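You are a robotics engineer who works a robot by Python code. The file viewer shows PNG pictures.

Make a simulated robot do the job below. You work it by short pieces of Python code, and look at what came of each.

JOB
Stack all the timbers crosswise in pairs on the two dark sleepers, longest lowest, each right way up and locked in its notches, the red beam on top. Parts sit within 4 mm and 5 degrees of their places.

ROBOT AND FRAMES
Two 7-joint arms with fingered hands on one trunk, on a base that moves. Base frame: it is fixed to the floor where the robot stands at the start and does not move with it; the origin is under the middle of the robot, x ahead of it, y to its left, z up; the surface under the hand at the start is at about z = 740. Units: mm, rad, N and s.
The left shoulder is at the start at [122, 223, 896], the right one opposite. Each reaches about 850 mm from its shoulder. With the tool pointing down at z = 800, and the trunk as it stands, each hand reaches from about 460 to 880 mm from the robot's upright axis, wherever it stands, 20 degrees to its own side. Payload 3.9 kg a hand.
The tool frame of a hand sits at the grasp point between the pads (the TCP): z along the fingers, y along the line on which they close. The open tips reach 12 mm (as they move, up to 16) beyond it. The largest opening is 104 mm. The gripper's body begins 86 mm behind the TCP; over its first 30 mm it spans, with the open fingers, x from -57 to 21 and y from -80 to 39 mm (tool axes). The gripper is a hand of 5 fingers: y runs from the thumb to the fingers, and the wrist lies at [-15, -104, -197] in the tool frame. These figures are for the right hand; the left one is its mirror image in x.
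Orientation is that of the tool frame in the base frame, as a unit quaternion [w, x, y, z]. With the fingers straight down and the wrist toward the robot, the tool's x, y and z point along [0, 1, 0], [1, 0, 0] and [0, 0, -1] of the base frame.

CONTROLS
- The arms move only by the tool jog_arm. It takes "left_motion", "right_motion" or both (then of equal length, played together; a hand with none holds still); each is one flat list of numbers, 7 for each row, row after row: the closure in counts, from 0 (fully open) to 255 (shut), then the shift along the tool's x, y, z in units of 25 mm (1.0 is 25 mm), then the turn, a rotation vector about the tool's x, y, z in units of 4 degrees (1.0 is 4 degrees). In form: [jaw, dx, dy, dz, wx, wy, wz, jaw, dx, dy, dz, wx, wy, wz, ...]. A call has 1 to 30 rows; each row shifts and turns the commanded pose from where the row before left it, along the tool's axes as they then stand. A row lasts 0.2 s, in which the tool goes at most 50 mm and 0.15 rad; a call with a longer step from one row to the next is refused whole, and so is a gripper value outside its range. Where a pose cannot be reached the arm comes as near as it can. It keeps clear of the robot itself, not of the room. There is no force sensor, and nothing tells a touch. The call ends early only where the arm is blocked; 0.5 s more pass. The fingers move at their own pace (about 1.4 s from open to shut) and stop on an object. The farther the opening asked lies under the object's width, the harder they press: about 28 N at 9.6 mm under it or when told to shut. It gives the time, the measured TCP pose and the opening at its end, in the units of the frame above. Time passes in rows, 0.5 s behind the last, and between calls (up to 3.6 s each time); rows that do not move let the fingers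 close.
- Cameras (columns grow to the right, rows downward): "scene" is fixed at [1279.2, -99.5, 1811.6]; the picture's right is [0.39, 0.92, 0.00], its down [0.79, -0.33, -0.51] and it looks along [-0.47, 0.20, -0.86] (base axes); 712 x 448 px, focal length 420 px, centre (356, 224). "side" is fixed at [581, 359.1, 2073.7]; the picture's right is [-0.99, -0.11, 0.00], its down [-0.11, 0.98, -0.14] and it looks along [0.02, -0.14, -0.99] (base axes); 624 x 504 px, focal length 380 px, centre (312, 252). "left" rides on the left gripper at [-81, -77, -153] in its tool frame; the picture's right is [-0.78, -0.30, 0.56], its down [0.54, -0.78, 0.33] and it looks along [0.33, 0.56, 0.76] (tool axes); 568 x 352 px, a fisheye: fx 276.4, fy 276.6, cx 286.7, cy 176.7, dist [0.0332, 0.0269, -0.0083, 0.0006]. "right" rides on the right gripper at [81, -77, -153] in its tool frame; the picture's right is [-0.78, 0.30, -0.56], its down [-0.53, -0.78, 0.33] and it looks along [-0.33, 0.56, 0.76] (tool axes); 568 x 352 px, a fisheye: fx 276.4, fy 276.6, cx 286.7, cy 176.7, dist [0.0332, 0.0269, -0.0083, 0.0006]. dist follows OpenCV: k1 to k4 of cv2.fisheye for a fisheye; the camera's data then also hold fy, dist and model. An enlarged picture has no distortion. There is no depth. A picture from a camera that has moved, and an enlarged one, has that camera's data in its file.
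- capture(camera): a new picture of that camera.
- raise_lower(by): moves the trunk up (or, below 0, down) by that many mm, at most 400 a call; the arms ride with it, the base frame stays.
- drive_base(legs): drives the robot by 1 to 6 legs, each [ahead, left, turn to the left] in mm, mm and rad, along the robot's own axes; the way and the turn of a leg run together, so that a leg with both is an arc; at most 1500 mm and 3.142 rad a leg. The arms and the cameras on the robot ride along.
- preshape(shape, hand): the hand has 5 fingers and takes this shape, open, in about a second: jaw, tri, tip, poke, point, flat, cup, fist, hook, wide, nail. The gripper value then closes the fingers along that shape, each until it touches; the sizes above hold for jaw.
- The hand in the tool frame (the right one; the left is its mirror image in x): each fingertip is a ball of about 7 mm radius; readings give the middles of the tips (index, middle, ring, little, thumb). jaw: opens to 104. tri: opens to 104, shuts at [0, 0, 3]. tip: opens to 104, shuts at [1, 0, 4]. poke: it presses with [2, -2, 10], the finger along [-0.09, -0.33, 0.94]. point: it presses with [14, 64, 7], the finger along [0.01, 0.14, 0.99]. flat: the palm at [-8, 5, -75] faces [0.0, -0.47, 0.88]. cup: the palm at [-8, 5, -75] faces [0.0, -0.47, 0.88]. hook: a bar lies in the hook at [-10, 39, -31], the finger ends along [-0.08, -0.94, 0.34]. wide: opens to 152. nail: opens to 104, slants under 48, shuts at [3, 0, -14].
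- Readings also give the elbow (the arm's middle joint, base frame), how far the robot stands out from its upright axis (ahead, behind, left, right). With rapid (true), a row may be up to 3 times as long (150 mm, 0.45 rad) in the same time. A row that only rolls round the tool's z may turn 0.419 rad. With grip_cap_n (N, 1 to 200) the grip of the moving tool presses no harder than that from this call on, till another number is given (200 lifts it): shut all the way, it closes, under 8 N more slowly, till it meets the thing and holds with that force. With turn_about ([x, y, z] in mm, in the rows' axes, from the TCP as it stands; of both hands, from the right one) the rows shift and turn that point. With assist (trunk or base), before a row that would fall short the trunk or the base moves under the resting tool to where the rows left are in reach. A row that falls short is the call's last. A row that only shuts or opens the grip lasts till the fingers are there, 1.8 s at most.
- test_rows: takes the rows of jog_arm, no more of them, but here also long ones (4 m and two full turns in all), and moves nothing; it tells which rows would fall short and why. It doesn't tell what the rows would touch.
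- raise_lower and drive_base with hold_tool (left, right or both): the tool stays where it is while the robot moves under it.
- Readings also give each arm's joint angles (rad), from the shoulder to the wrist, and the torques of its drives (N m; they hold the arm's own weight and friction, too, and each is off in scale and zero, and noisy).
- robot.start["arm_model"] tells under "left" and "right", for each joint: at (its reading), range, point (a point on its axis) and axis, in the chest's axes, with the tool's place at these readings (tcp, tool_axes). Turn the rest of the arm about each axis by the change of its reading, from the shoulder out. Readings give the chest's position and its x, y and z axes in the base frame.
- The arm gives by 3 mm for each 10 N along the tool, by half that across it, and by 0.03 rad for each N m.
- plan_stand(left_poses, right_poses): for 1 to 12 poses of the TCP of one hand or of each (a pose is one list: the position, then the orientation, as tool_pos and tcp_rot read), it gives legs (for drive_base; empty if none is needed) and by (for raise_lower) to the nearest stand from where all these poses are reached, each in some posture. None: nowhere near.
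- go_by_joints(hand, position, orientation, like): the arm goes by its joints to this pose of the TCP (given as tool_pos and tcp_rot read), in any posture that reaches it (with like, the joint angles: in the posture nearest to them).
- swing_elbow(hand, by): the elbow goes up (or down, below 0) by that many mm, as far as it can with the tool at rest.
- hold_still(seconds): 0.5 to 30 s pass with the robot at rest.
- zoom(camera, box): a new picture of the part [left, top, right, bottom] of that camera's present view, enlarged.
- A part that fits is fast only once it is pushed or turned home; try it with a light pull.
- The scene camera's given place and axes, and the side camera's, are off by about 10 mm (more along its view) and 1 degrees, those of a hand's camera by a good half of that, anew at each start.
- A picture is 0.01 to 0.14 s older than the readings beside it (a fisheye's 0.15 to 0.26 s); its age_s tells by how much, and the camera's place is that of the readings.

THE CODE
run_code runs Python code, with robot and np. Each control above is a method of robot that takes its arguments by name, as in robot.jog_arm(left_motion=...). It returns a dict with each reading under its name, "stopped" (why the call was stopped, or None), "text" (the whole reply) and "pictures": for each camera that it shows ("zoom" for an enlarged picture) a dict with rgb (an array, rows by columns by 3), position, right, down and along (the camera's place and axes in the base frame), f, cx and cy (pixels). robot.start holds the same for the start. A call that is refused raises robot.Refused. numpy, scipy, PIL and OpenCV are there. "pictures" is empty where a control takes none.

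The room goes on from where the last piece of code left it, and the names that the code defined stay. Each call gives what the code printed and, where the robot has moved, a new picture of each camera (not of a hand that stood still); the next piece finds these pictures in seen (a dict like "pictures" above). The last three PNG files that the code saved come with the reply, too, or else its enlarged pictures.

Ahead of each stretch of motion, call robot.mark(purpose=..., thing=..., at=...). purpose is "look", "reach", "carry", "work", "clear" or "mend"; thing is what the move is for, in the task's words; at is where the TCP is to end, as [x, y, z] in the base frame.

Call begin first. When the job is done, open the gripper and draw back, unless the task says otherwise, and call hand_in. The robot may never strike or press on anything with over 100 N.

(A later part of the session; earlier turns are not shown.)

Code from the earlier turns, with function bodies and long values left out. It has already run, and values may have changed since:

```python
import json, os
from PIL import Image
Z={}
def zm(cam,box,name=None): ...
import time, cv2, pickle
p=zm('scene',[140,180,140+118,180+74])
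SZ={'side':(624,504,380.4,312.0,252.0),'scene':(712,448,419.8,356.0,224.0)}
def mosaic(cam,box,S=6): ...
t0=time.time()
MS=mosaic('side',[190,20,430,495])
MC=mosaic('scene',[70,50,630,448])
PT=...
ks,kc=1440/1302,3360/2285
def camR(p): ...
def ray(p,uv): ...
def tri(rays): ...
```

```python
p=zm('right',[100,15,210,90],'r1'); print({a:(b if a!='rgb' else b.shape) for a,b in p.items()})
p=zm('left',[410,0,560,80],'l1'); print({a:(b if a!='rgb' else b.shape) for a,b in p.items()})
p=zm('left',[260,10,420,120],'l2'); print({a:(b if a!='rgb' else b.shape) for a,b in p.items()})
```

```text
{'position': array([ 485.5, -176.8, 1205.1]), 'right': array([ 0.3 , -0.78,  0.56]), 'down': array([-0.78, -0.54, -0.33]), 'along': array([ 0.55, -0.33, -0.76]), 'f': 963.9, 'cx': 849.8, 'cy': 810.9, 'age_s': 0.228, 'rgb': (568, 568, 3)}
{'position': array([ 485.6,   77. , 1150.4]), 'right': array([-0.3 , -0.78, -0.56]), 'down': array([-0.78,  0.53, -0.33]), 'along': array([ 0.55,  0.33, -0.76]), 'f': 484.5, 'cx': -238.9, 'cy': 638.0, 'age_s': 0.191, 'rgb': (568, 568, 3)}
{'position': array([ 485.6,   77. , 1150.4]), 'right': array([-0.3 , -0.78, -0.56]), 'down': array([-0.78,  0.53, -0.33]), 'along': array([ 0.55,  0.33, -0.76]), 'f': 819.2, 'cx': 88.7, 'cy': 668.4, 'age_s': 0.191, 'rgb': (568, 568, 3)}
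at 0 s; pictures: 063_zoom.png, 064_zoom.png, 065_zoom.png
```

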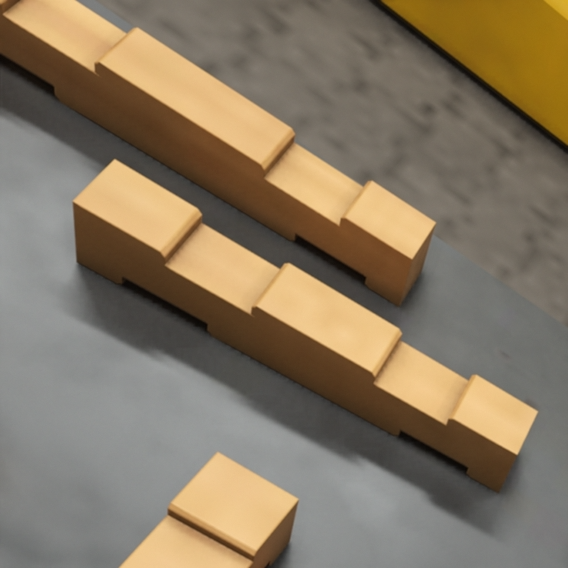

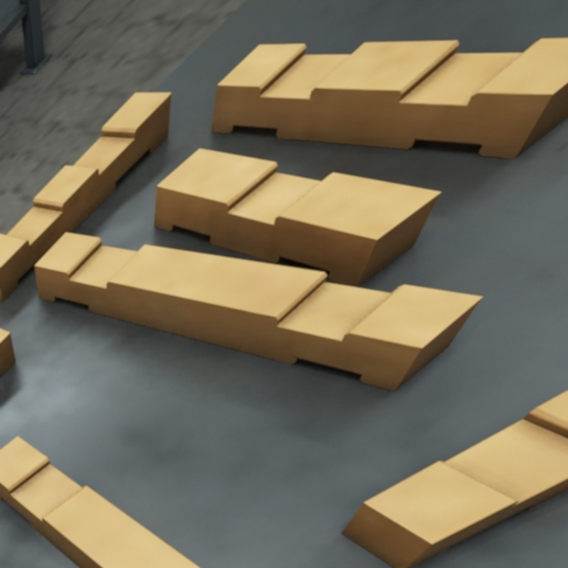

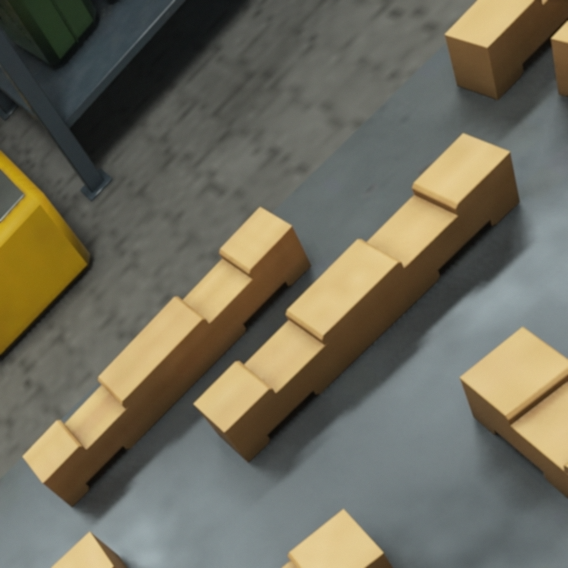

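```python
src=r'''
import numpy as np, cv2
from scipy.spatial.transform import Rotation as Rot
from scipy.optimize import least_squares
from scipy.ndimage import map_coordinates
def ortho(M):
    U,_,Vt=np.linalg.svd(M); return U@Vt
def camR(p): return ortho(np.array([p['right'],p['down'],p['along']],float).T)
def rv(v): return Rot.from_rotvec(v).as_matrix()
def Rz(a): c,s=np.cos(a),np.sin(a); return np.array([[c,-s,0],[s,c,0],[0,0,1.]])
def campose(p,corr):
    if 'R0' not in p: p['R0']=camR(p)
    R=p['R0']; return np.array(p['position'],float)+R@corr[:3], R@rv(corr[3:6])
def proj(p,pose,X):
    o,R=pose; Y=(np.atleast_2d(X)-o)@R
    if p.get('model')=='fisheye':
        r=np.hypot(Y[:,0],Y[:,1]); th=np.arctan2(r,Y[:,2]); k=p['dist']
        td=th*(1+k[0]*th**2+k[1]*th**4+k[2]*th**6+k[3]*th**8); s=td/np.maximum(r,1e-9)
        return np.c_[p['f']*Y[:,0]*s+p['cx'],p['fy']*Y[:,1]*s+p['cy']]
    z=np.where(Y[:,2]>1,Y[:,2],1e-3)
    return np.c_[p['f']*Y[:,0]/z+p['cx'],p['f']*Y[:,1]/z+p['cy']]
def profile(L,H,bs,ts,n,d,c,cb=None):
    """polygon (u,w), counter-clockwise, and a tag for the edge that leaves each vertex"""
    if cb is None: cb=c
    P=[(-L/2,0)];T=['b']
    for b in sorted(bs):
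        P+=[(b-n/2-cb,0),(b-n/2,cb),(b-n/2,d),(b+n/2,d),(b+n/2,cb),(b+n/2+cb,0)];T+=['c','w','bn','w','c','b']
    P+=[(L/2,0),(L/2,H)];T+=['e','t']
    for b in sorted(ts,reverse=True):
        P+=[(b+n/2+c,H),(b+n/2,H-c),(b+n/2,H-d),(b-n/2,H-d),(b-n/2,H-c),(b-n/2-c,H)];T+=['c','w','tn','w','c','t']
    P+=[(-L/2,H)];T+=['e']
    return np.array(P,float),T
def boxes(L,W,H,bs,ts,n,d,e=0.4):
    B=[(-L/2+e,L/2-e,d+e,H-d-e)]
    for cs,(w0,w1) in ((bs,(e,d+2*e)),(ts,(H-d-2*e,H-e))):
        u=-L/2+e
        for b in sorted(cs):
            B.append((u,b-n/2-1.2,w0,w1)); u=b+n/2+1.2
        B.append((u,L/2-e,w0,w1))
    B=np.array(B); lo=np.c_[B[:,0],np.full(len(B),-W/2+e),B[:,2]]; hi=np.c_[B[:,1],np.full(len(B),W/2-e),B[:,3]]
    return lo,hi
def occluded(X,o,solids):
    occ=np.zeros(len(X),bool)
    for (t,R,lo,hi) in solids:
        A=(X-t)@R; D=(o-t)@R-A; D=np.where(np.abs(D)<1e-9,1e-9,D)
        t1=(lo[None]-A[:,None])/D[:,None]; t2=(hi[None]-A[:,None])/D[:,None]
        tn=np.minimum(t1,t2).max(2); tf=np.maximum(t1,t2).min(2)
        occ|=((tf>np.maximum(tn,0))&(tn<1)).any(1)
    return occ
def edge_list(P,T,W):
    """edges: (i0,s0,i1,s1,tag) with vertex index and side sign"""
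    E=[];N=len(P)
    for i in range(N):
        j=(i+1)%N
        for s in (-1,1): E.append((i,s,j,s,T[i]))
        E.append((i,-1,i,1,'x'+T[i-1]+'_'+T[i]))
    return E
def samples(P,T,W,step,tags,margin=2.5):
    S=[]
    for (i,s,j,t,tag) in edge_list(P,T,W):
        if tag not in tags: continue
        a=np.array([P[i,0],s*W/2,P[i,1]]);b=np.array([P[j,0],t*W/2,P[j,1]]);l=np.linalg.norm(b-a)
        if l<2*margin+0.5: continue
        m=max(2,int((l-2*margin)/step)+1)
        for f in np.linspace(margin/l,1-margin/l,m): S.append((i,s,j,t,f))
    return np.array(S)
def spts(P,W,S):
    i=S[:,0].astype(int);j=S[:,2].astype(int);f=S[:,4:5]
    a=np.c_[P[i,0],S[:,1]*W/2,P[i,1]];b=np.c_[P[j,0],S[:,3]*W/2,P[j,1]]
    d=b-a; return a+f*d, d/np.linalg.norm(d,axis=1)[:,None]
def prep(p):
    if 'img' not in p:
        p['img']=cv2.GaussianBlur(p['rgb'].astype(np.float32),(0,0),0.7)
    return p['img']
def search(p,uv,tn,R,minmag=5,off=0.5):
    """strongest colour edge along the normal; returns offsets, strengths, colours on both sides"""
    img=prep(p); nn=np.c_[-tn[:,1],tn[:,0]]
    s=np.arange(-R-3,R+3.01,0.5); acc=0
    for a in (-1.5,0,1.5):
        Q=uv[:,None,:]+s[None,:,None]*nn[:,None,:]+a*tn[:,None,:]-off
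        acc=acc+cv2.remap(img,Q[...,0].astype(np.float32),Q[...,1].astype(np.float32),cv2.INTER_LINEAR,borderMode=cv2.BORDER_REPLICATE)/3
    g=np.linalg.norm(acc[:,2:]-acc[:,:-2],axis=2); sc=s[1:-1]
    pk=np.zeros_like(g,bool); pk[:,1:-1]=(g[:,1:-1]>=g[:,:-2])&(g[:,1:-1]>g[:,2:])
    pk&=(np.abs(sc)<=R)[None]
    w=g*pk*np.exp(-0.5*(sc/(0.9*R))**2)[None]
    k=w.argmax(1); r=np.arange(len(k)); ok=w[r,k]>0; k=np.clip(k,4,g.shape[1]-5)
    a,b,c=g[r,k-1],g[r,k],g[r,k+1]; den=a-2*b+c; dd=np.where(den<-1e-6,0.5*(a-c)/np.minimum(den,-1e-6),0)
    o=sc[k]+0.5*np.clip(dd,-1,1)
    H,Wd=img.shape[:2]
    ok&=(b>minmag)&(uv[:,0]>R+3)&(uv[:,0]<Wd-R-3)&(uv[:,1]>R+3)&(uv[:,1]<H-R-3)
    return o,b,nn,ok,acc[r,k+1-4],acc[r,k+1+4]
'''
open('w/vis.py','w').write(src); exec(src)
# initial model
LAY={11:1,18:1,7:2,10:2,3:3,13:3,5:4,17:4,6:5,19:5,9:6,15:6,1:7,8:7,4:8,12:8,2:9,16:9,14:10}
def onz(p,uv,z,corr=np.zeros(6)):
    o,R=campose(p,corr); d=R@np.array([(uv[0]-p['cx'])/p['f'],(uv[1]-p['cy'])/p['f'],1]); return o+d*(z-o[2])/d[2]
ids=sorted(PT)
x0=[];SG={}
for k in ids:
    X=np.array([onz(MC,np.array(v)*kc,770) for v in PT[k][1]]); c=X.mean(0)
    ax=np.linalg.norm(X[0]-X[3])>np.linalg.norm(X[0]-X[1])
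    d=(X[0]+X[1]-X[2]-X[3]) if ax else (X[1]+X[2]-X[0]-X[3])
    SG[k]=np.array([(1,-1),(1,1),(-1,1),(-1,-1)] if ax else [(-1,-1),(1,-1),(1,1),(-1,1)])
    x0+=[c[0],c[1],np.arctan2(d[1],d[0]),np.linalg.norm(d)/2]
x0=np.r_[np.zeros(12),770,36,x0]
def res(x):
    r=[x[0:3]/10,x[3:6]/0.012,x[6:9]/10,x[9:12]/0.012]
    ps,pc=campose(MS,x[0:6]),campose(MC,x[6:12])
    for n,k in enumerate(ids):
        cx,cy,a,L=x[14+4*n:18+4*n]
        X=np.c_[SG[k]*[L/2,x[13]/2],np.zeros(4)]@Rz(a).T+[cx,cy,x[12]]
        m=[i for i in range(4) if PT[k][0][i] is not None]
        r.append((proj(MS,ps,X[m])-np.array([PT[k][0][i] for i in m])*ks).ravel())
        r.append((proj(MC,pc,X)-np.array(PT[k][1])*kc).ravel())
    return np.concatenate(r)
s=least_squares(res,x0,x_scale='jac'); x=s.x
print(np.sqrt(np.mean(s.fun**2)),x[:3],np.degrees(x[3:6]),x[6:9],np.degrees(x[9:12]),x[12:14])
for n,k in enumerate(ids): print(k,LAY[k],x[14+4*n:16+4*n],round(np.degrees(x[16+4*n]),1),round(x[17+4*n],1))
XP=x.copy()
```

```text
1.1962055806570975 [ 0.71 -0.12  1.18] [ 0.1  -0.18  0.29] [ 0.59 -0.17 -1.23] [ 0.23  0.11 -0.32] [780.19  36.  ]
1 7 [ 852.25 -373.85] 7.7 206.6
2 9 [ 818.06 -281.17] 4.4 171.2
3 3 [ 791.25 -211.06] 12.7 278.7
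4 8 [ 986.85 -233.19] 99.7 188.5
5 4 [ 573.59 -273.91] 91.1 260.6
6 5 [ 475.95 -266.75] 84.7 242.6
7 2 [621.24 -45.71] 5.0 294.9
8 7 [872.97  -3.54] 100.3 206.3
9 6 [940.24 107.45] 100.1 224.9
10 2 [710.17 211.75] 95.6 296.1
11 1 [799.98 351.45] 97.6 314.1
12 8 [875.51 457.44] 96.8 189.6
13 3 [544.15 436.64] 6.9 277.4
14 10 [527.55 544.84] 7.0 168.9
15 6 [336.16 450.84] 97.2 226.2
16 9 [569.04 635.52] 4.0 170.9
17 4 [488.03 700.8 ] 11.5 260.5
18 1 [762.71 693.51] 99.5 315.4
19 5 [873.7  729.27] 97.0 243.9
at 0 s; pictures: none, as the robot has not moved
```

```python
def zm(cam,box,name=None):
    r=robot.zoom(camera=cam, box=[float(b) for b in box]); p=r['pictures']['zoom']; p['cam']=cam
    if name: Z[name]=p
    return p
for k,c in (('r1','right'),('l1','left'),('l2','left')): Z[k]['cam']=c
H0=[Z['r1'],Z['l1'],Z['l2']]
for box in ([0,0,110,110],[20,80,150,250],[180,55,310,215],[85,195,270,345],[0,90,90,250]):
    H0.append(zm('right',box))
for box in ([390,65,565,240],[380,140,560,345],[240,115,390,250],[160,250,330,350],[260,20,370,130],[410,0,500,60]):
    H0.append(zm('left',box))
for p in H0: print(p['cam'],p['f'],p['rgb'].shape,p['position'])
ims=[cv2.resize(p['rgb'],(400,400)) for p in H0[3:]]+[np.zeros((400,400,3),np.uint8)]
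Image.fromarray(np.vstack([np.hstack(ims[i*4:i*4+4]) for i in range(3)])).save('hz.png')
```

```text
right 963.9 (568, 568, 3) [ 485.5 -176.8 1205.1]
left 484.5 (568, 568, 3) [ 485.6   77.  1150.4]
left 819.2 (568, 568, 3) [ 485.6   77.  1150.4]
right 304.6 (568, 568, 3) [ 485.5 -176.8 1205.1]
right 645.3 (568, 568, 3) [ 485.5 -176.8 1205.1]
right 894.1 (568, 568, 3) [ 485.5 -176.8 1205.1]
right 609.8 (568, 568, 3) [ 485.5 -176.8 1205.1]
right 648.0 (568, 568, 3) [ 485.5 -176.8 1205.1]
left 496.1 (568, 568, 3) [ 485.6   77.  1150.4]
left 442.7 (568, 568, 3) [ 485.6   77.  1150.4]
left 991.7 (568, 568, 3) [ 485.6   77.  1150.4]
left 771.9 (568, 568, 3) [ 485.6   77.  1150.4]
left 1197.1 (568, 568, 3) [ 485.6   77.  1150.4]
left 961.7 (568, 568, 3) [ 485.6   77.  1150.4]
at 0 s; pictures: hz.png
```

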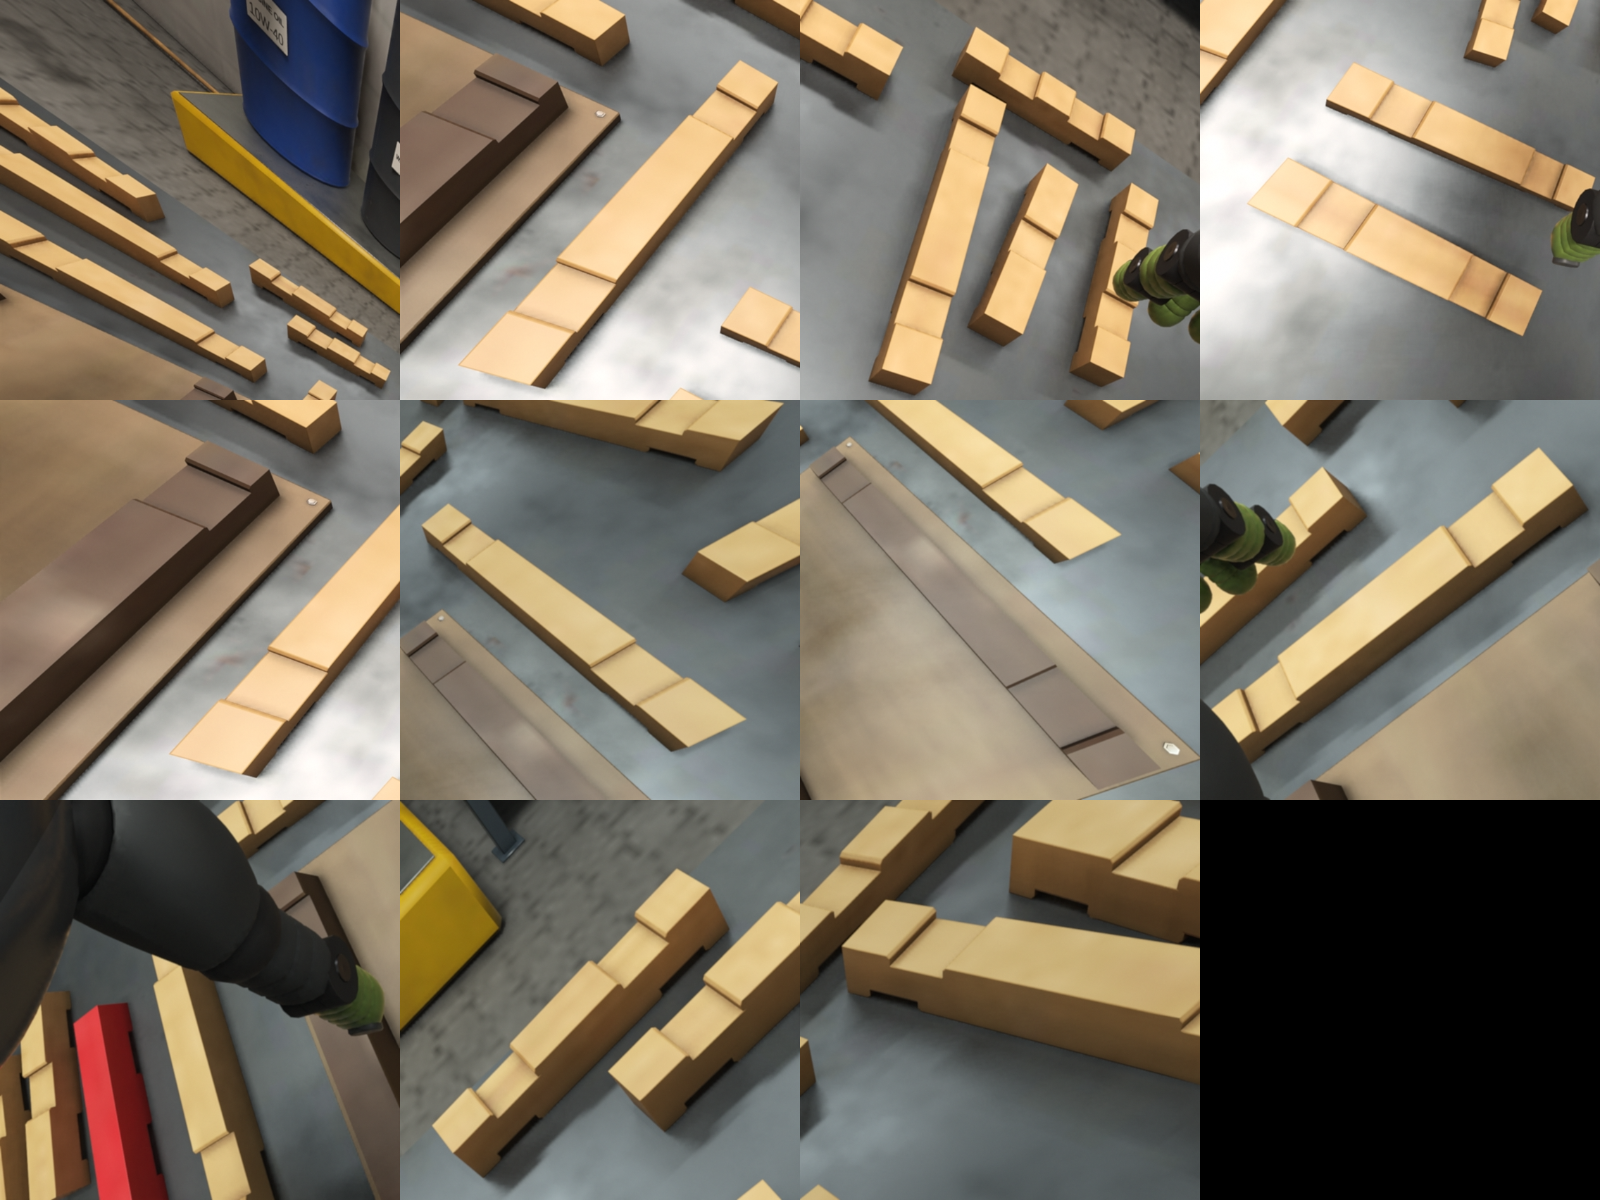

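```python
G=dict(W=36.,H=36.,n=38.,d=6.,c=2.,L1=315.,dL=18.,eb=37.,et=55.,zt=744.,Lr=170.,Ls=284.,es=37.,Hs=36.,zs=750.)
def dims(lay,G):
    if lay==0:  # sleeper
        return G['Ls'],G['Hs'],[],[-(G['Ls']/2-G['es']),G['Ls']/2-G['es']]
    L=G['L1']-G['dL']*(lay-1); b=L/2-G['eb']; a=L/2-G['et']
    if lay==10: return G['Lr'],G['H'],[-b,b],[]
    if lay==9: return L,G['H'],[-b,b],[0.]
    return L,G['H'],[-b,b],[-a,a]
def prof(lay,G):
    L,H,bs,ts=dims(lay,G); return profile(L,H,bs,ts,G['n'],G['d'],G['c'])
def solid(lay,G,t,R):
    L,H,bs,ts=dims(lay,G); lo,hi=boxes(L,G['W'],H,bs,ts,G['n'],G['d']); return (np.array(t),R,lo,hi)
CORR={'side':XP[0:6].copy(),'scene':XP[6:12].copy(),'left':np.zeros(6),'right':np.zeros(6)}
POSE={k:XP[14+4*n:17+4*n].copy() for n,k in enumerate(ids)}
def sl(pts):
    X=np.array([onz(MS,np.array(v)*ks,786,CORR['side']) for v in pts]); print(X); return X
A=sl([(607,1052),(606,1108),(1076,1047)]); B=sl([(610,1428),(611,1487),(1091,1480)])
d=A[0]-A[2]; a=np.arctan2(d[1],d[0]); print(np.degrees(a),np.linalg.norm(d))
POSE['S0']=np.r_[((A[1]+A[2])/2)[:2],a]; POSE['S1']=np.r_[((B[0]+B[2])/2)[:2],a]; LAY['S0']=LAY['S1']=0
def tpose(k,G=None,POSE_=None):
    G=G or globals()['G']; q=(POSE_ or POSE)[k]
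    return np.array([q[0],q[1],G['zs'] if LAY[k]==0 else G['zt']]),Rz(q[2])
ALLT={'b','t','e','tn','bn','xt_e','xe_t','xb_e','xe_b','xe_b','xt_c','xc_t','w','c','xw_tn','xtn_w','xw_c','xc_w'}
def overlay(p,objs,scale=1,crop=None,color=(0,255,0),G_=None,corr=None):
    G_=G_ or G
    im=cv2.resize(p['rgb'],None,fx=scale,fy=scale,interpolation=cv2.INTER_CUBIC).copy()
    pose=campose(p,CORR[p['cam']] if corr is None else corr); sol=[solid(l,G_,t,R) for l,t,R in objs]
    for l,t,R in objs:
        P,T=prof(l,G_); S=samples(P,T,G_['W'],1.5,ALLT,0.3); X,_=spts(P,G_['W'],S); X=X@R.T+t
        X=X[~occluded(X,pose[0],sol)]
        if not len(X): continue
        uv=proj(p,pose,X)*scale-0.5
        for u,v in uv:
            if 0<=u<im.shape[1]-1 and 0<=v<im.shape[0]-1: im[int(round(v)),int(round(u))]=color
    if crop is not None: c=[int(x*scale) for x in crop]; im=im[max(c[1],0):c[3],max(c[0],0):c[2]]
    return im
objs=[(LAY[k],*tpose(k)) for k in POSE]
ims=[overlay(H0[i],objs) for i in (0,4,5,8,10,2)]
Image.fromarray(np.vstack([np.hstack(ims[i*3:i*3+3]) for i in range(2)])).save('hz.png')
```

```text
[[655.24  44.37 786.  ]
 [651.73  80.77 786.  ]
 [357.65   8.54 786.  ]]
[[626.15 282.68 786.  ]
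 [621.4  318.92 786.  ]
 [326.13 282.05 786.  ]]
6.8648459480763435 299.74214961564155
at 0 s; pictures: hz.png
```

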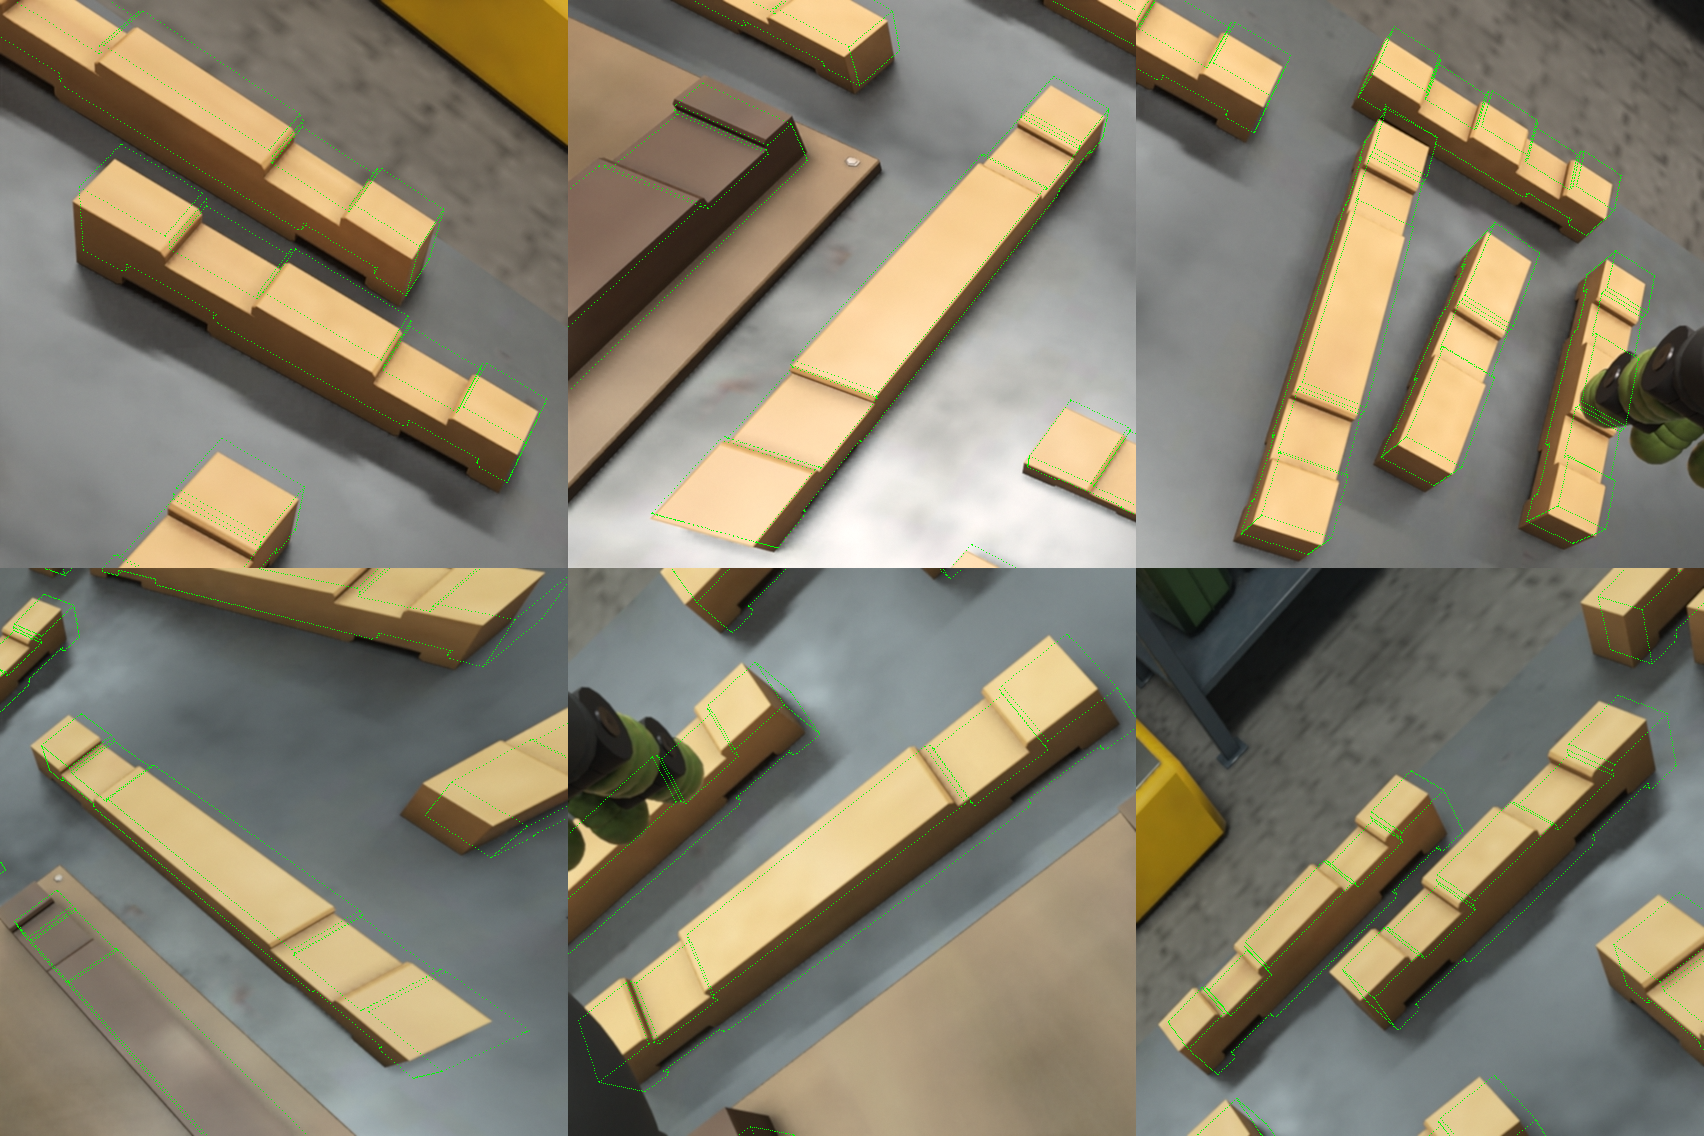

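```python
def corner(k,i):
    t,R=tpose(k); L=dims(LAY[k],G)[0]; return R@np.r_[SG[k][i]*[L/2,18],G['H']]+t
# corner order: (x+,y-),(x+,y+),(x-,y+),(x-,y-)
SEED={'right':[(0,8,2,(73,203)),(0,8,1,(115,159)),(0,8,0,(537,410)),(0,8,3,(518,453)),(4,7,1,(482,86)),(4,7,0,(537,116)),(4,7,2,(83,519)),(5,2,1,(356,232)),(5,2,0,(395,262)),(5,4,1,(255,36))],
'left':[(8,7,1,(31,180)),(8,7,0,(70,147)),(8,7,3,(491,453)),(10,10,0,(481,68)),(10,10,3,(531,120)),(2,8,0,(463,133)),(2,8,3,(510,151)),(2,9,1,(23,456))]}
for c in SEED:
    f=lambda x: np.r_[np.concatenate([proj(H0[i],campose(H0[i],x),corner(k,j))[0]-uv for i,k,j,uv in SEED[c]]),x[:3]/20]
    s=least_squares(f,np.zeros(6),x_scale=[1,1,1,.002,.002,.002]); CORR[c]=s.x; print(c,s.x[:3],np.degrees(s.x[3:]),s.fun)
G['Ls']=298;G['es']=37
MAIN={'b','t','e','tn','xt_e','xe_t','xb_e','xe_b'}
def woodish(c,lay):
    c=np.maximum(c,1)
    if lay==0: return np.ones(len(c),bool)
    return (c[:,0]>1.12*c[:,2])
def measure(p,objs,R,tags=MAIN,step=4,corr=None,which=None,G_=None,minmag=5):
    G_=G_ or G
    pose=campose(p,CORR[p['cam']] if corr is None else corr); sol=[solid(l,G_,t,Rm) for l,t,Rm in objs]; out=[]
    Hh,Ww=p['rgb'].shape[:2]
    for n,(l,t,Rm) in enumerate(objs):
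        if which is not None and n not in which: continue
        P,T=prof(l,G_); S=samples(P,T,G_['W'],step,tags); X,D=spts(P,G_['W'],S); X=X@Rm.T+t; D=D@Rm.T
        uv=proj(p,pose,X); m=(uv[:,0]>0)&(uv[:,0]<Ww)&(uv[:,1]>0)&(uv[:,1]<Hh)&(((X-pose[0])@pose[1])[:,2]>10)
        if m.sum()==0: continue
        S,X,D,uv=S[m],X[m],D[m],uv[m]
        m=~occluded(X,pose[0],sol); S,X,D,uv=S[m],X[m],D[m],uv[m]
        if len(S)==0: continue
        tn=proj(p,pose,X+D)-uv; ln=np.linalg.norm(tn,axis=1); tn/=ln[:,None]
        o,mag,nn,ok,c0,c1=search(p,uv,tn,R,minmag)
        ok&=(woodish(c0,l)|woodish(c1,l))
        # drop samples that have another visible model edge close by
        S2=samples(P,T,G_['W'],1.0,ALLT|{'bn'},0.3); X2,D2=spts(P,G_['W'],S2); X2=X2@Rm.T+t
        v=~occluded(X2,pose[0],sol); uv2=proj(p,pose,X2[v]); S2=S2[v]
        if len(uv2):
            dv=uv2[None]-uv[:,None]; dn=np.abs((dv*nn[:,None]).sum(2)); dt=np.abs((dv*tn[:,None]).sum(2))
            other=(S2[None,:,:4]!=S[:,None,:4]).any(2)
            ok&=~((other&(dt<1.5)&(dn<3.5)).any(1))
        if ok.sum(): out.append(dict(n=n,S=S[ok],q=(uv+o[:,None]*nn)[ok],nn=nn[ok],mag=mag[ok],o=o[ok]))
    return out
def bundle(pics,R,gfree,prior_fn=None,camw=None):
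    keys=list(POSE); objs=[(LAY[k],*tpose(k)) for k in keys]
    M=[(p,measure(p,objs,R)) for p in pics]
    cams=list(CORR)
    x0=np.r_[np.concatenate([CORR[c] for c in cams]),[G[g] for g in gfree],np.concatenate([POSE[k] for k in keys])]
    def un(x):
        C={c:x[6*i:6*i+6] for i,c in enumerate(cams)}; g=dict(G); g.update(zip(gfree,x[24:24+len(gfree)]))
        Ps={k:x[24+len(gfree)+3*i:27+len(gfree)+3*i] for i,k in enumerate(keys)}; return C,g,Ps
    def f(x):
        C,g,Ps=un(x); r=[]; PR={l:prof(l,g)[0] for l in range(11)}
        for c in cams:
            sp,sr=(6,0.012) if c in('side','scene') else (3.5,0.007)
            r+=[C[c][:3]/sp*.3,C[c][3:]/sr*.3]
        TP=[tpose(k,g,Ps) for k in keys]
        for p,ms in M:
            pose=campose(p,C[p['cam']])
            for m in ms:
                t,Rm=TP[m['n']]; X,_=spts(PR[LAY[keys[m['n']]]],g['W'],m['S'])
                r.append(((proj(p,pose,X@Rm.T+t)-m['q'])*m['nn']).sum(1))
        return np.concatenate(r)
    s=least_squares(f,x0,x_scale='jac',loss='cauchy',f_scale=max(0.5,R/5),max_nfev=12)
    C,g,Ps=un(s.x); CORR.update(C); G.update(g); POSE.update(Ps)
    print('R',R,'n',len(s.fun),'med',np.median(np.abs(s.fun)).round(3),{k:round(float(G[k]),2) for k in gfree})
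    return M,s
t0=time.time()
gf=['H','d','L1','dL','zt','Lr','Ls','zs']
for R in (6,4): M,s=bundle([MS,MC]+H0,R,gf)
print(time.time()-t0)
for c in CORR: print(c,CORR[c][:3],np.degrees(CORR[c][3:]))
```

```text
right [ 9.5  -7.21 -3.09] [-0.24 -0.39 -0.21] [ 1.45 -0.61  1.65  0.39  2.79 -0.43  0.78  0.67 -0.94 -0.4  -1.16  1.29 -0.57  1.66 -4.4  -1.28  1.41 -1.05 -2.74 -1.04  0.48 -0.36 -0.15]
left [-0.51 -3.38 -8.24] [-0.42  0.57  0.59] [-0.69 -0.86 -1.43  1.21  0.17  0.55  0.97 -1.01  0.03  0.24 -0.35 -0.25  0.15  0.31  0.18  0.   -0.03 -0.17 -0.41]
R 6 n 12702 med 0.269 {'H': 35.77, 'd': 7.05, 'L1': 314.61, 'dL': 17.92, 'zt': 744.62, 'Lr': 169.34, 'Ls': 298.75, 'zs': 756.28}
R 4 n 12762 med 0.198 {'H': 35.86, 'd': 7.04, 'L1': 315.41, 'dL': 17.96, 'zt': 745.11, 'Lr': 169.72, 'Ls': 299.46, 'zs': 757.13}
49.67948317527771
side [ 1.49  0.36 -3.57] [ 0.12 -0.22  0.24]
scene [ 1.11  0.77 -5.05] [ 0.28  0.11 -0.38]
left [ 0.95 -2.33 -8.5 ] [-0.24  0.41  0.38]
right [ 5.42 -3.31 -5.79] [ 0.22  0.26 -0.02]
at 0 s; pictures: none, as the robot has not moved
```

```python
def rect(p,t,R,origin,eu,ev,ur,vr,s=8,corr=None):
    pose=campose(p,CORR[p['cam']] if corr is None else corr)
    u=np.arange(ur[0],ur[1],1/s)+.5/s; v=np.arange(vr[1],vr[0],-1/s)-.5/s
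    U,V=np.meshgrid(u,v); X=np.array(origin)+U[...,None]*np.array(eu)+V[...,None]*np.array(ev)
    uv=proj(p,pose,X.reshape(-1,3)@R.T+t).reshape(U.shape+(2,))-0.5
    return cv2.remap(p['rgb'],uv[...,0].astype(np.float32),uv[...,1].astype(np.float32),cv2.INTER_CUBIC)
def sideview(p,k,s=8,draw=True,pose=None,ur=None):
    t,R=pose or tpose(k); o=campose(p,CORR[p['cam']])[0]; sg=np.sign((o-t)@R[:,1]); ur=ur or (-110,110)
    im=rect(p,t,R,[0,sg*G['W']/2,0],[1,0,0],[0,0,1],ur,(-5,42),s).copy()
    if draw:
        P,_=prof(LAY[k],G)
        for a,b in zip(P,np.roll(P,-1,0)):
            for f in np.linspace(0,1,max(2,int(np.linalg.norm(a-b)*1.5))):
                q=a+f*(b-a); i,j=int((42-q[1])*s),int((q[0]-ur[0])*s)
                if 0<=j<im.shape[1]: im[i,j]=(0,255,0)
    return im
G['d']=7.0
ims=[sideview(H0[0],8),sideview(H0[2],8),sideview(H0[1],2),sideview(MS,1)]
Image.fromarray(np.vstack(ims)).save('hz.png')
```

```text
at 0 s; pictures: hz.png
```

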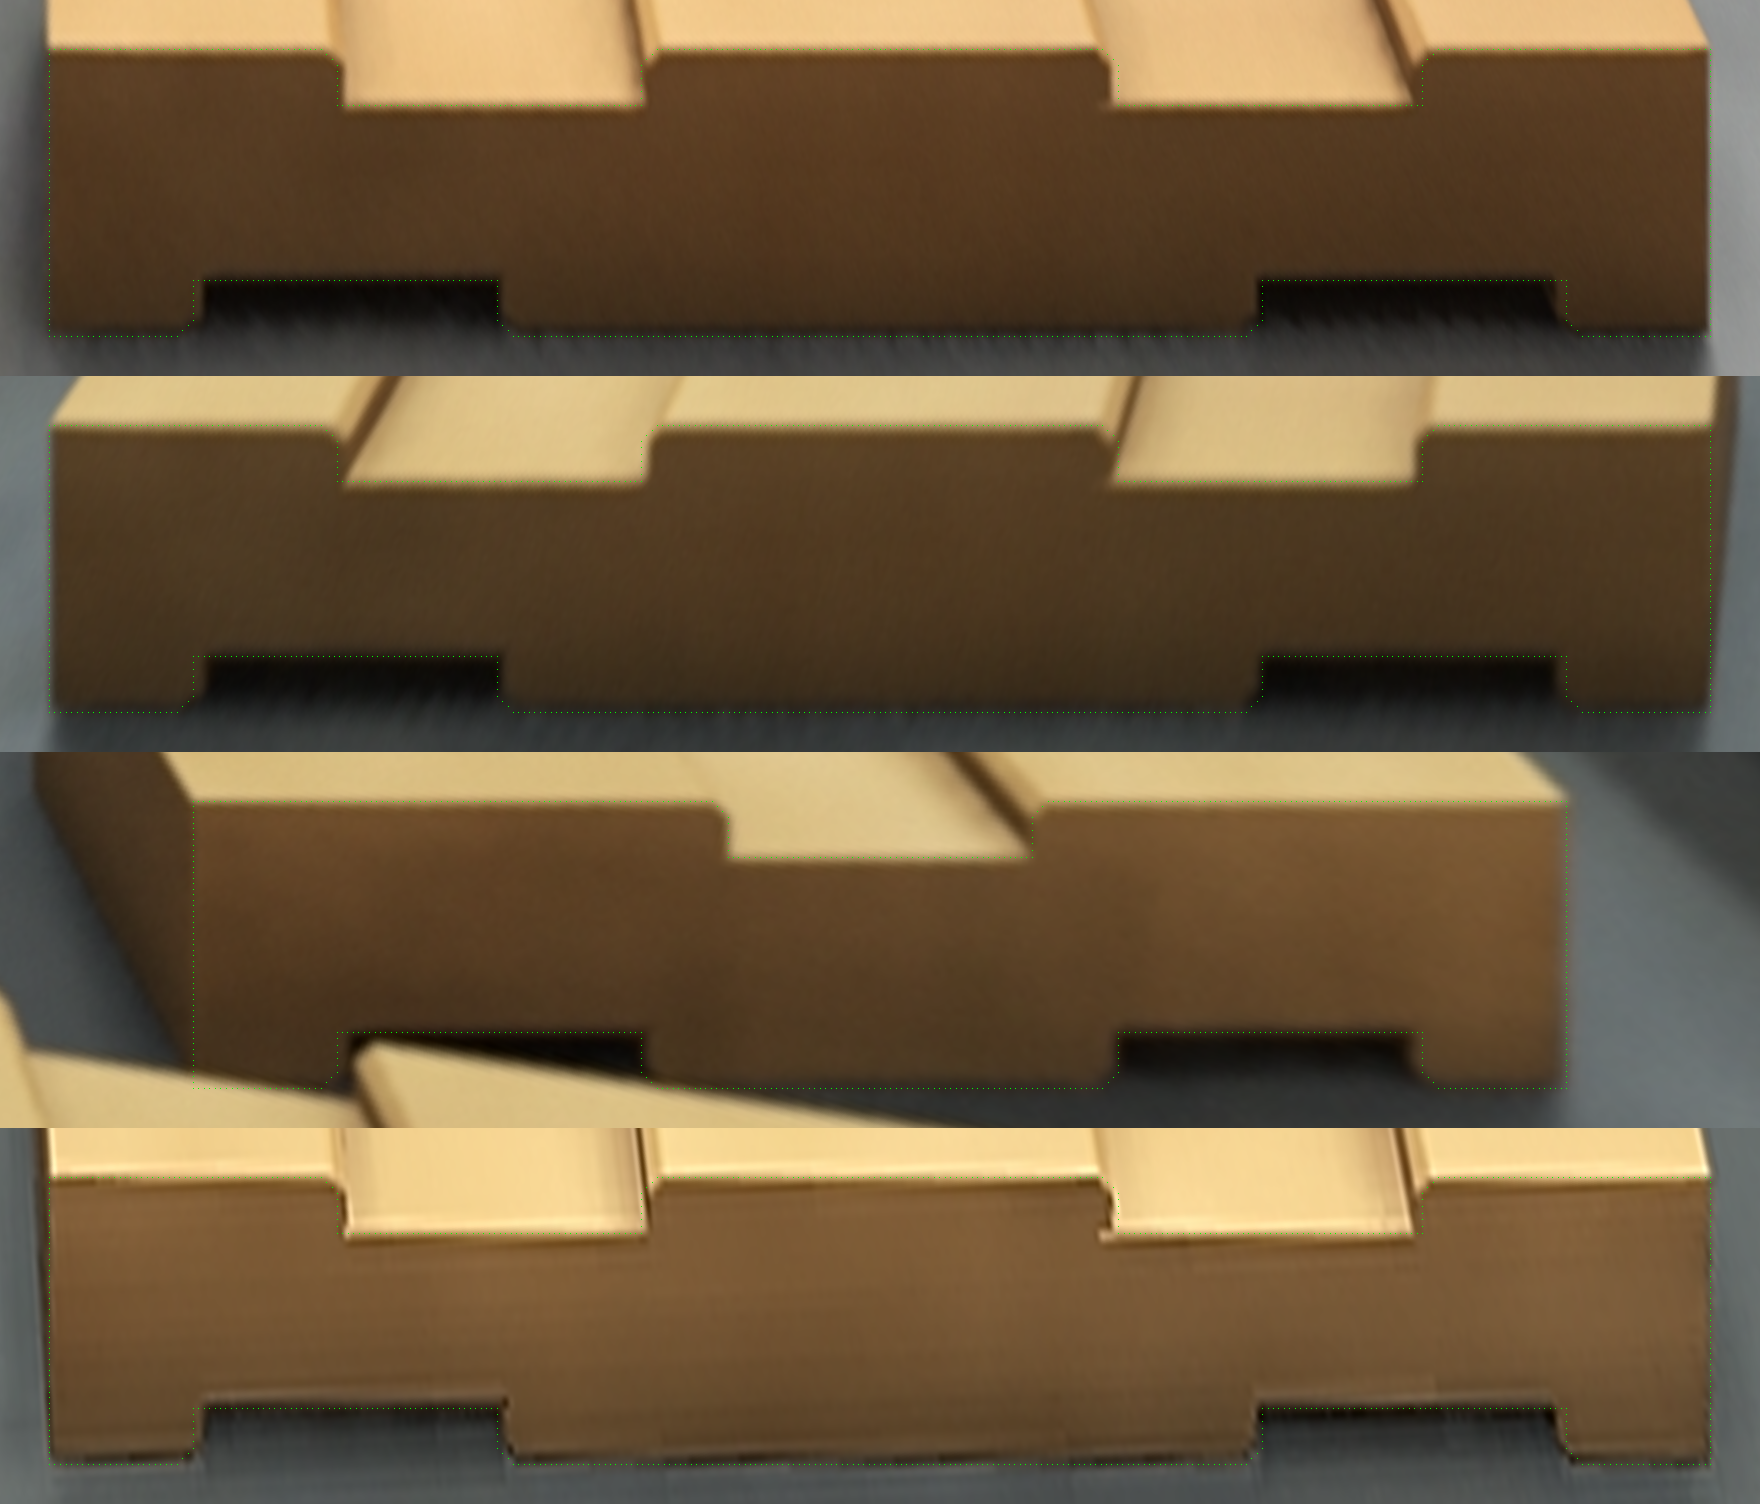

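```python
G.update(n=37.7,eb=37.6,et=55.6,es=37.6)
def topview(p,k,s=5,pose=None,ur=(-165,165)):
    t,R=pose or tpose(k); L,H,bs,ts=dims(LAY[k],G)
    im=rect(p,t,R,[0,0,H],[1,0,0],[0,1,0],ur,(-24,24),s).copy()
    for u in [-L/2,L/2]+[a+e*(G['n']/2+G['c']) for a in ts for e in(-1,1)]:
        j=int((u-ur[0])*s); im[30:210:4,j]=(0,255,0)
    for v in (-18,18): im[int((24-v)*s),::4]=(0,255,0)
    return im
ims=[sideview(MC,14,5,ur=(-165,165)),sideview(H0[11],14,5,ur=(-165,165)),sideview(MC,'S0',5,ur=(-165,165)),topview(MS,'S0'),topview(MS,'S1'),topview(MC,'S0'),topview(MS,11),topview(MS,18)]
Image.fromarray(np.vstack(ims)).save('hz.png')
for k in POSE: print(k,LAY[k],POSE[k][:2],np.degrees(POSE[k][2]).round(2))
print(np.linalg.norm(POSE['S0'][:2]-POSE['S1'][:2]),(POSE['S1'][:2]-POSE['S0'][:2])@Rz(POSE['S0'][2])[:2,:2])
```

```text
1 7 [ 853.53 -375.17] 7.68
2 9 [ 819.56 -282.4 ] 4.21
3 3 [ 792.17 -211.87] 12.7
4 8 [ 987.95 -234.24] 100.02
5 4 [ 573.77 -275.01] 91.1
6 5 [ 476.19 -267.81] 84.82
7 2 [622.36 -46.46] 4.93
8 7 [873.71  -3.37] 100.22
9 6 [941.12 107.86] 100.17
10 2 [710.47 212.07] 95.47
11 1 [800.79 352.37] 97.87
12 8 [876.31 459.03] 97.03
13 3 [543.76 438.07] 7.12
14 10 [527.03 546.74] 7.29
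15 6 [335.61 452.6 ] 97.87
16 9 [568.3  637.75] 3.96
17 4 [487.52 703.09] 11.74
18 1 [762.96 695.97] 99.59
19 5 [875.31 721.77] 97.15
S0 0 [504.77  45.57] 7.04
S1 0 [475.43 283.3 ] 7.03
239.5270511456178 [  0.02 239.53]
at 0 s; pictures: hz.png
```

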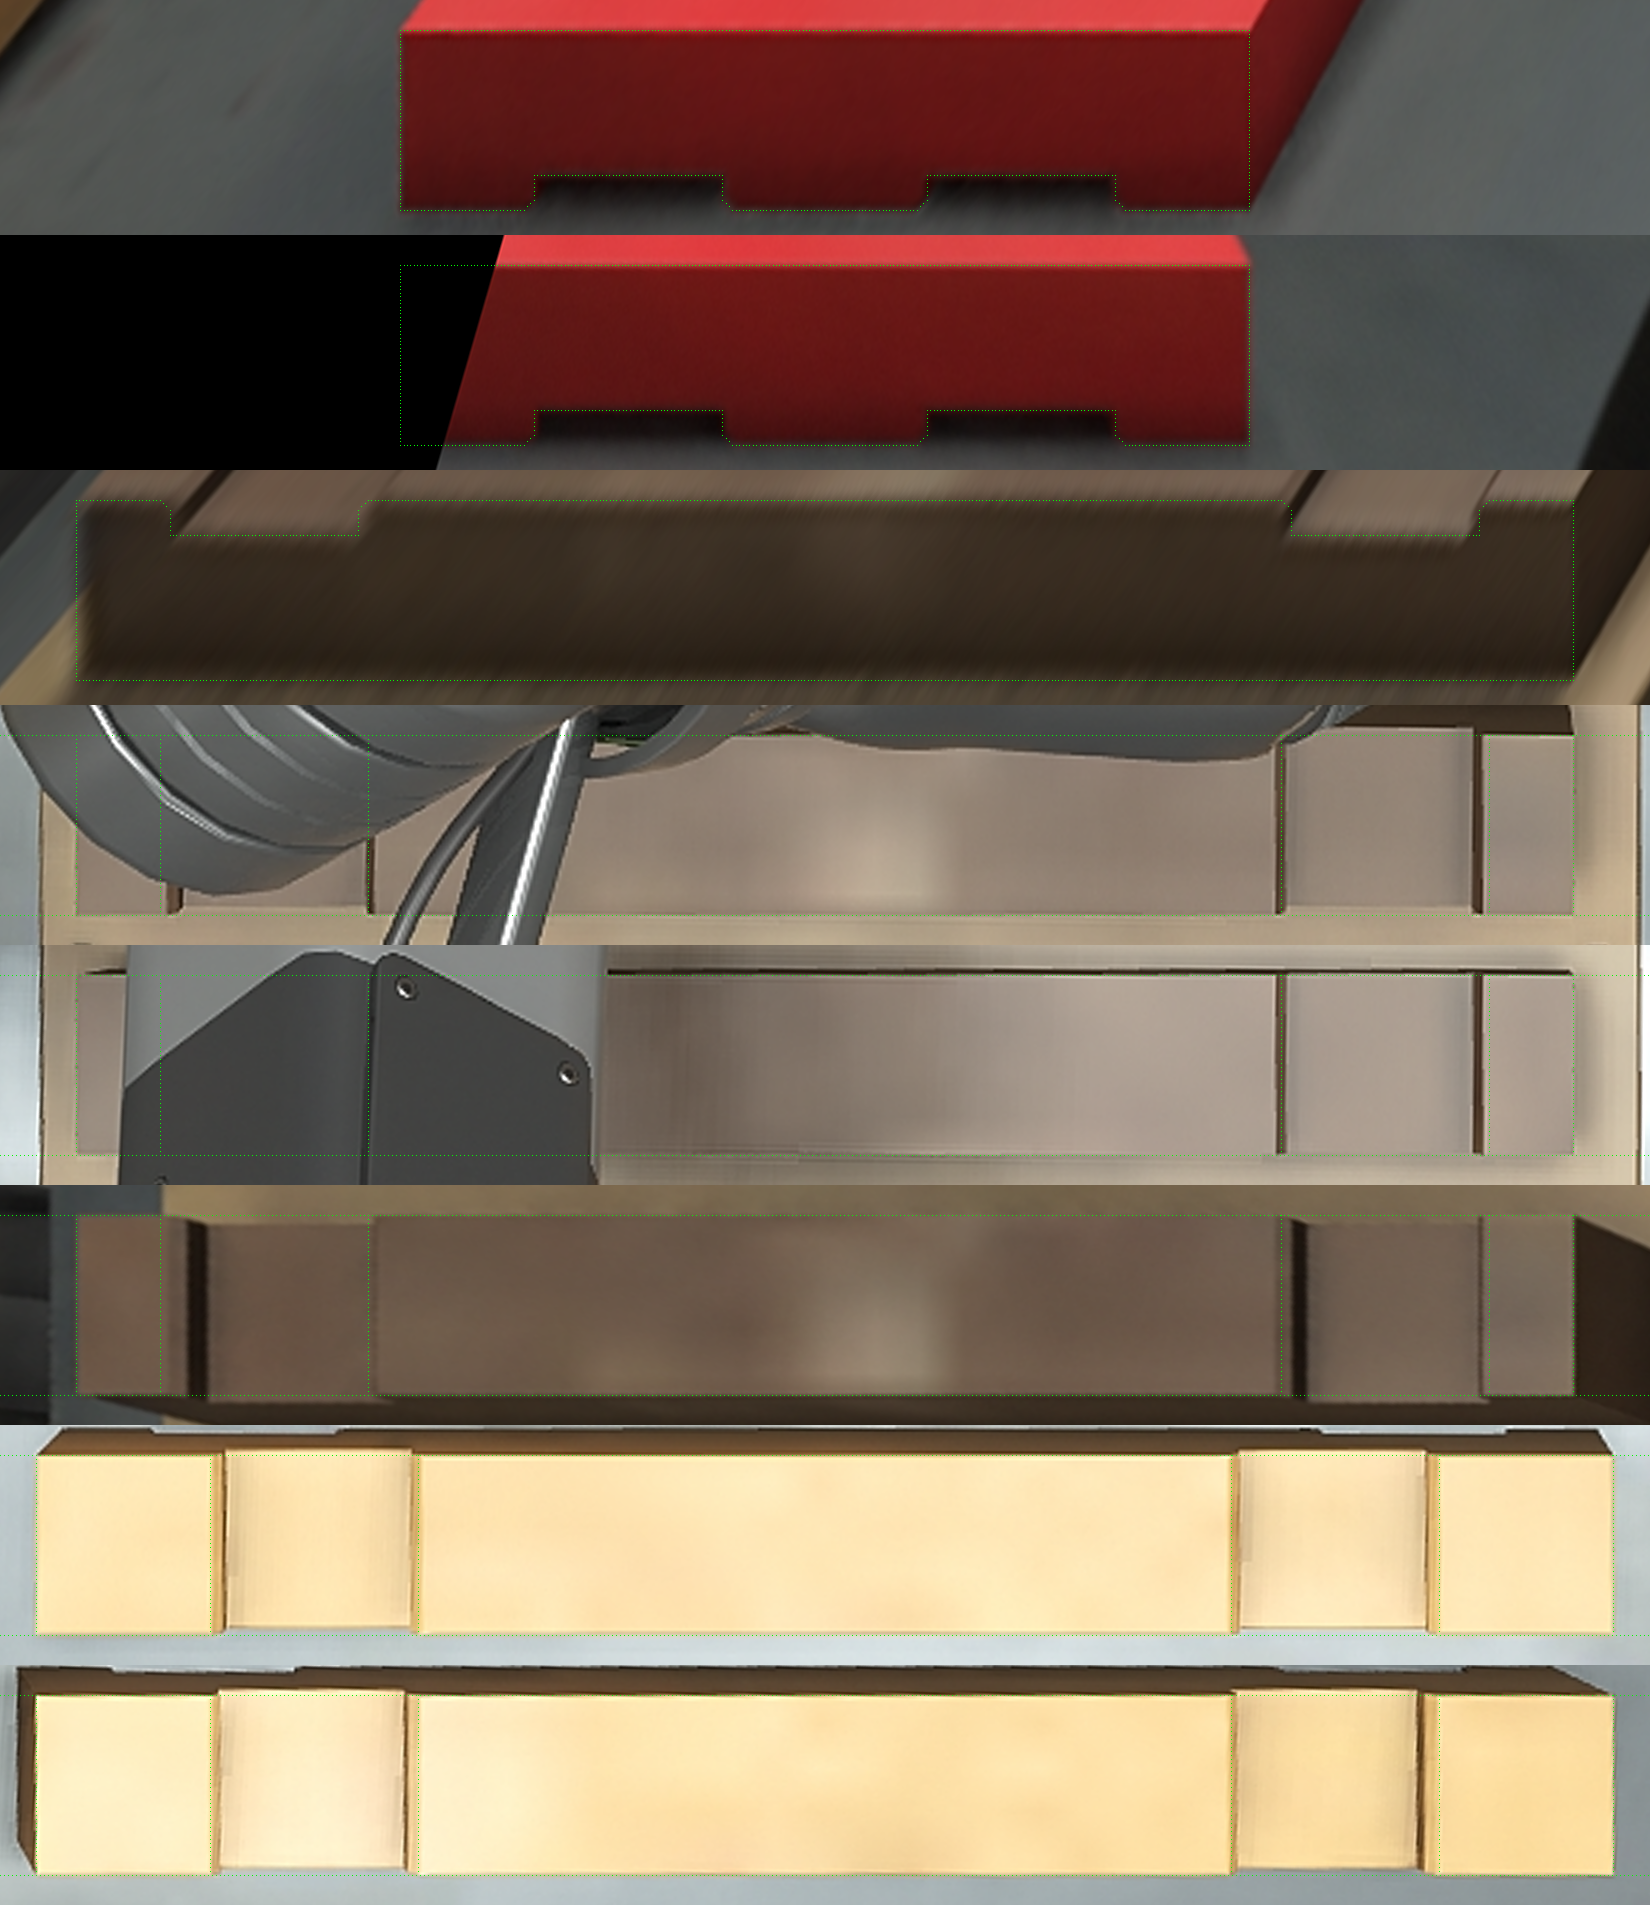

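```python
G.update(L1=316.,dL=18.,Lr=170.,Ls=300.,eb=38.,et=56.,es=39.,H=36.,d=7.,n=37.8)
POSE[19][:2]=[874.3,731.5]
for R in (5,3): M,s=bundle([MS,MC]+H0,R,['zt','zs','W'])
def gauge(dx):
    """move the whole world (parts and cameras) by dx=(x,y,z,yaw about (500,160))"""
    Rg=Rz(dx[3]); c0=np.array([500,160,0.]); C={}
    for c,p in (('side',MS),('scene',MC),('left',H0[1]),('right',H0[0])):
        o,R=campose(p,CORR[c]); o2=Rg@(o-c0)+c0+dx[:3]; R2=Rg@R
        C[c]=np.r_[p['R0'].T@(o2-p['position']),Rot.from_matrix(p['R0'].T@R2).as_rotvec()]
    return C
def apply_gauge(dx):
    CORR.update(gauge(dx)); Rg=Rz(dx[3])[:2,:2]; c0=np.array([500,160.])
    for k in POSE: POSE[k]=np.r_[Rg@(POSE[k][:2]-c0)+c0+dx[:2],POSE[k][2]+dx[3]]
    G['zt']+=dx[2]; G['zs']+=dx[2]
def fpr(dx):
    C=gauge(dx); return np.concatenate([np.r_[C[c][:3]/sp,C[c][3:]/sr] for c,sp,sr in (('side',6,.01),('scene',6,.01),('left',3.5,.006),('right',3.5,.006))])
s=least_squares(fpr,np.zeros(4),x_scale=[1,1,1,.002]); print(s.x,np.degrees(s.x[3])); apply_gauge(s.x)
for c in CORR: print(c,CORR[c][:3],np.degrees(CORR[c][3:]))
print(G); print(POSE[19])
def q2R(q): return Rot.from_quat([q[1],q[2],q[3],q[0]]).as_matrix()
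def R2q(R): q=Rot.from_matrix(R).as_quat(); return [float(q[3]),float(q[0]),float(q[1]),float(q[2])]
def tool(r,h): return np.array(r[h+'_tool_pos'],float),q2R(r[h+'_tcp_rot'])
def tipview(p,r,h,half=110,sc=3):
    t,R=tool(r,h); X=np.array(r[h+'_fingertips'])@R.T+t; pose=campose(p,CORR[p['cam']]); uv=proj(p,pose,X)
    im=cv2.resize(p['rgb'],None,fx=sc,fy=sc,interpolation=cv2.INTER_CUBIC) if p['rgb'].shape[0]<1000 else None
    c=uv.mean(0).astype(int); x0,y0=max(c[0]-half,0),max(c[1]-half,0)
    im=cv2.resize(p['rgb'][y0:y0+2*half,x0:x0+2*half],None,fx=sc,fy=sc,interpolation=cv2.INTER_CUBIC).copy()
    for x,u in zip(X,uv):
        rad=7*p['f']/((x-pose[0])@pose[1][:,2])
        cv2.circle(im,tuple((((u-[x0,y0])*sc-.5)*16).astype(int)),int(rad*sc*16),(255,0,0),1,cv2.LINE_AA,4)
    return im
r0=robot.start
ims=[tipview(MS,r0,'right',230,2),tipview(MS,r0,'left',230,2),tipview(MC,r0,'right',230,2),tipview(MC,r0,'left',230,2)]
Image.fromarray(np.vstack([np.hstack(ims[:2]),np.hstack(ims[2:])])).save('hz.png')
```

```text
R 5 n 12967 med 0.208 {'zt': 734.14, 'zs': 746.42, 'W': 36.05}
R 3 n 12944 med 0.189 {'zt': 737.21, 'zs': 749.35, 'W': 36.05}
[-0.19  0.03  0.11  0.  ] 0.0450486046355956
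side [2.02 3.43 1.5 ] [ 0.12 -0.28  0.26]
scene [ 3.57  5.12 -0.58] [ 0.3   0.11 -0.37]
left [ 3.01  0.73 -2.18] [-0.23  0.41  0.39]
right [ 0.46 -2.37 -0.8 ] [ 0.21  0.26 -0.02]
{'W': np.float64(36.053823182927964), 'H': 36.0, 'n': 37.8, 'd': 7.0, 'c': 2.0, 'L1': 316.0, 'dL': 18.0, 'eb': 38.0, 'et': 56.0, 'zt': np.float64(737.311476139578), 'Lr': 170.0, 'Ls': 300.0, 'es': 39.0, 'Hs': 36.0, 'zs': np.float64(749.4560953136267)}
[875.41 735.36   1.7 ]
at 0 s; pictures: hz.png
```

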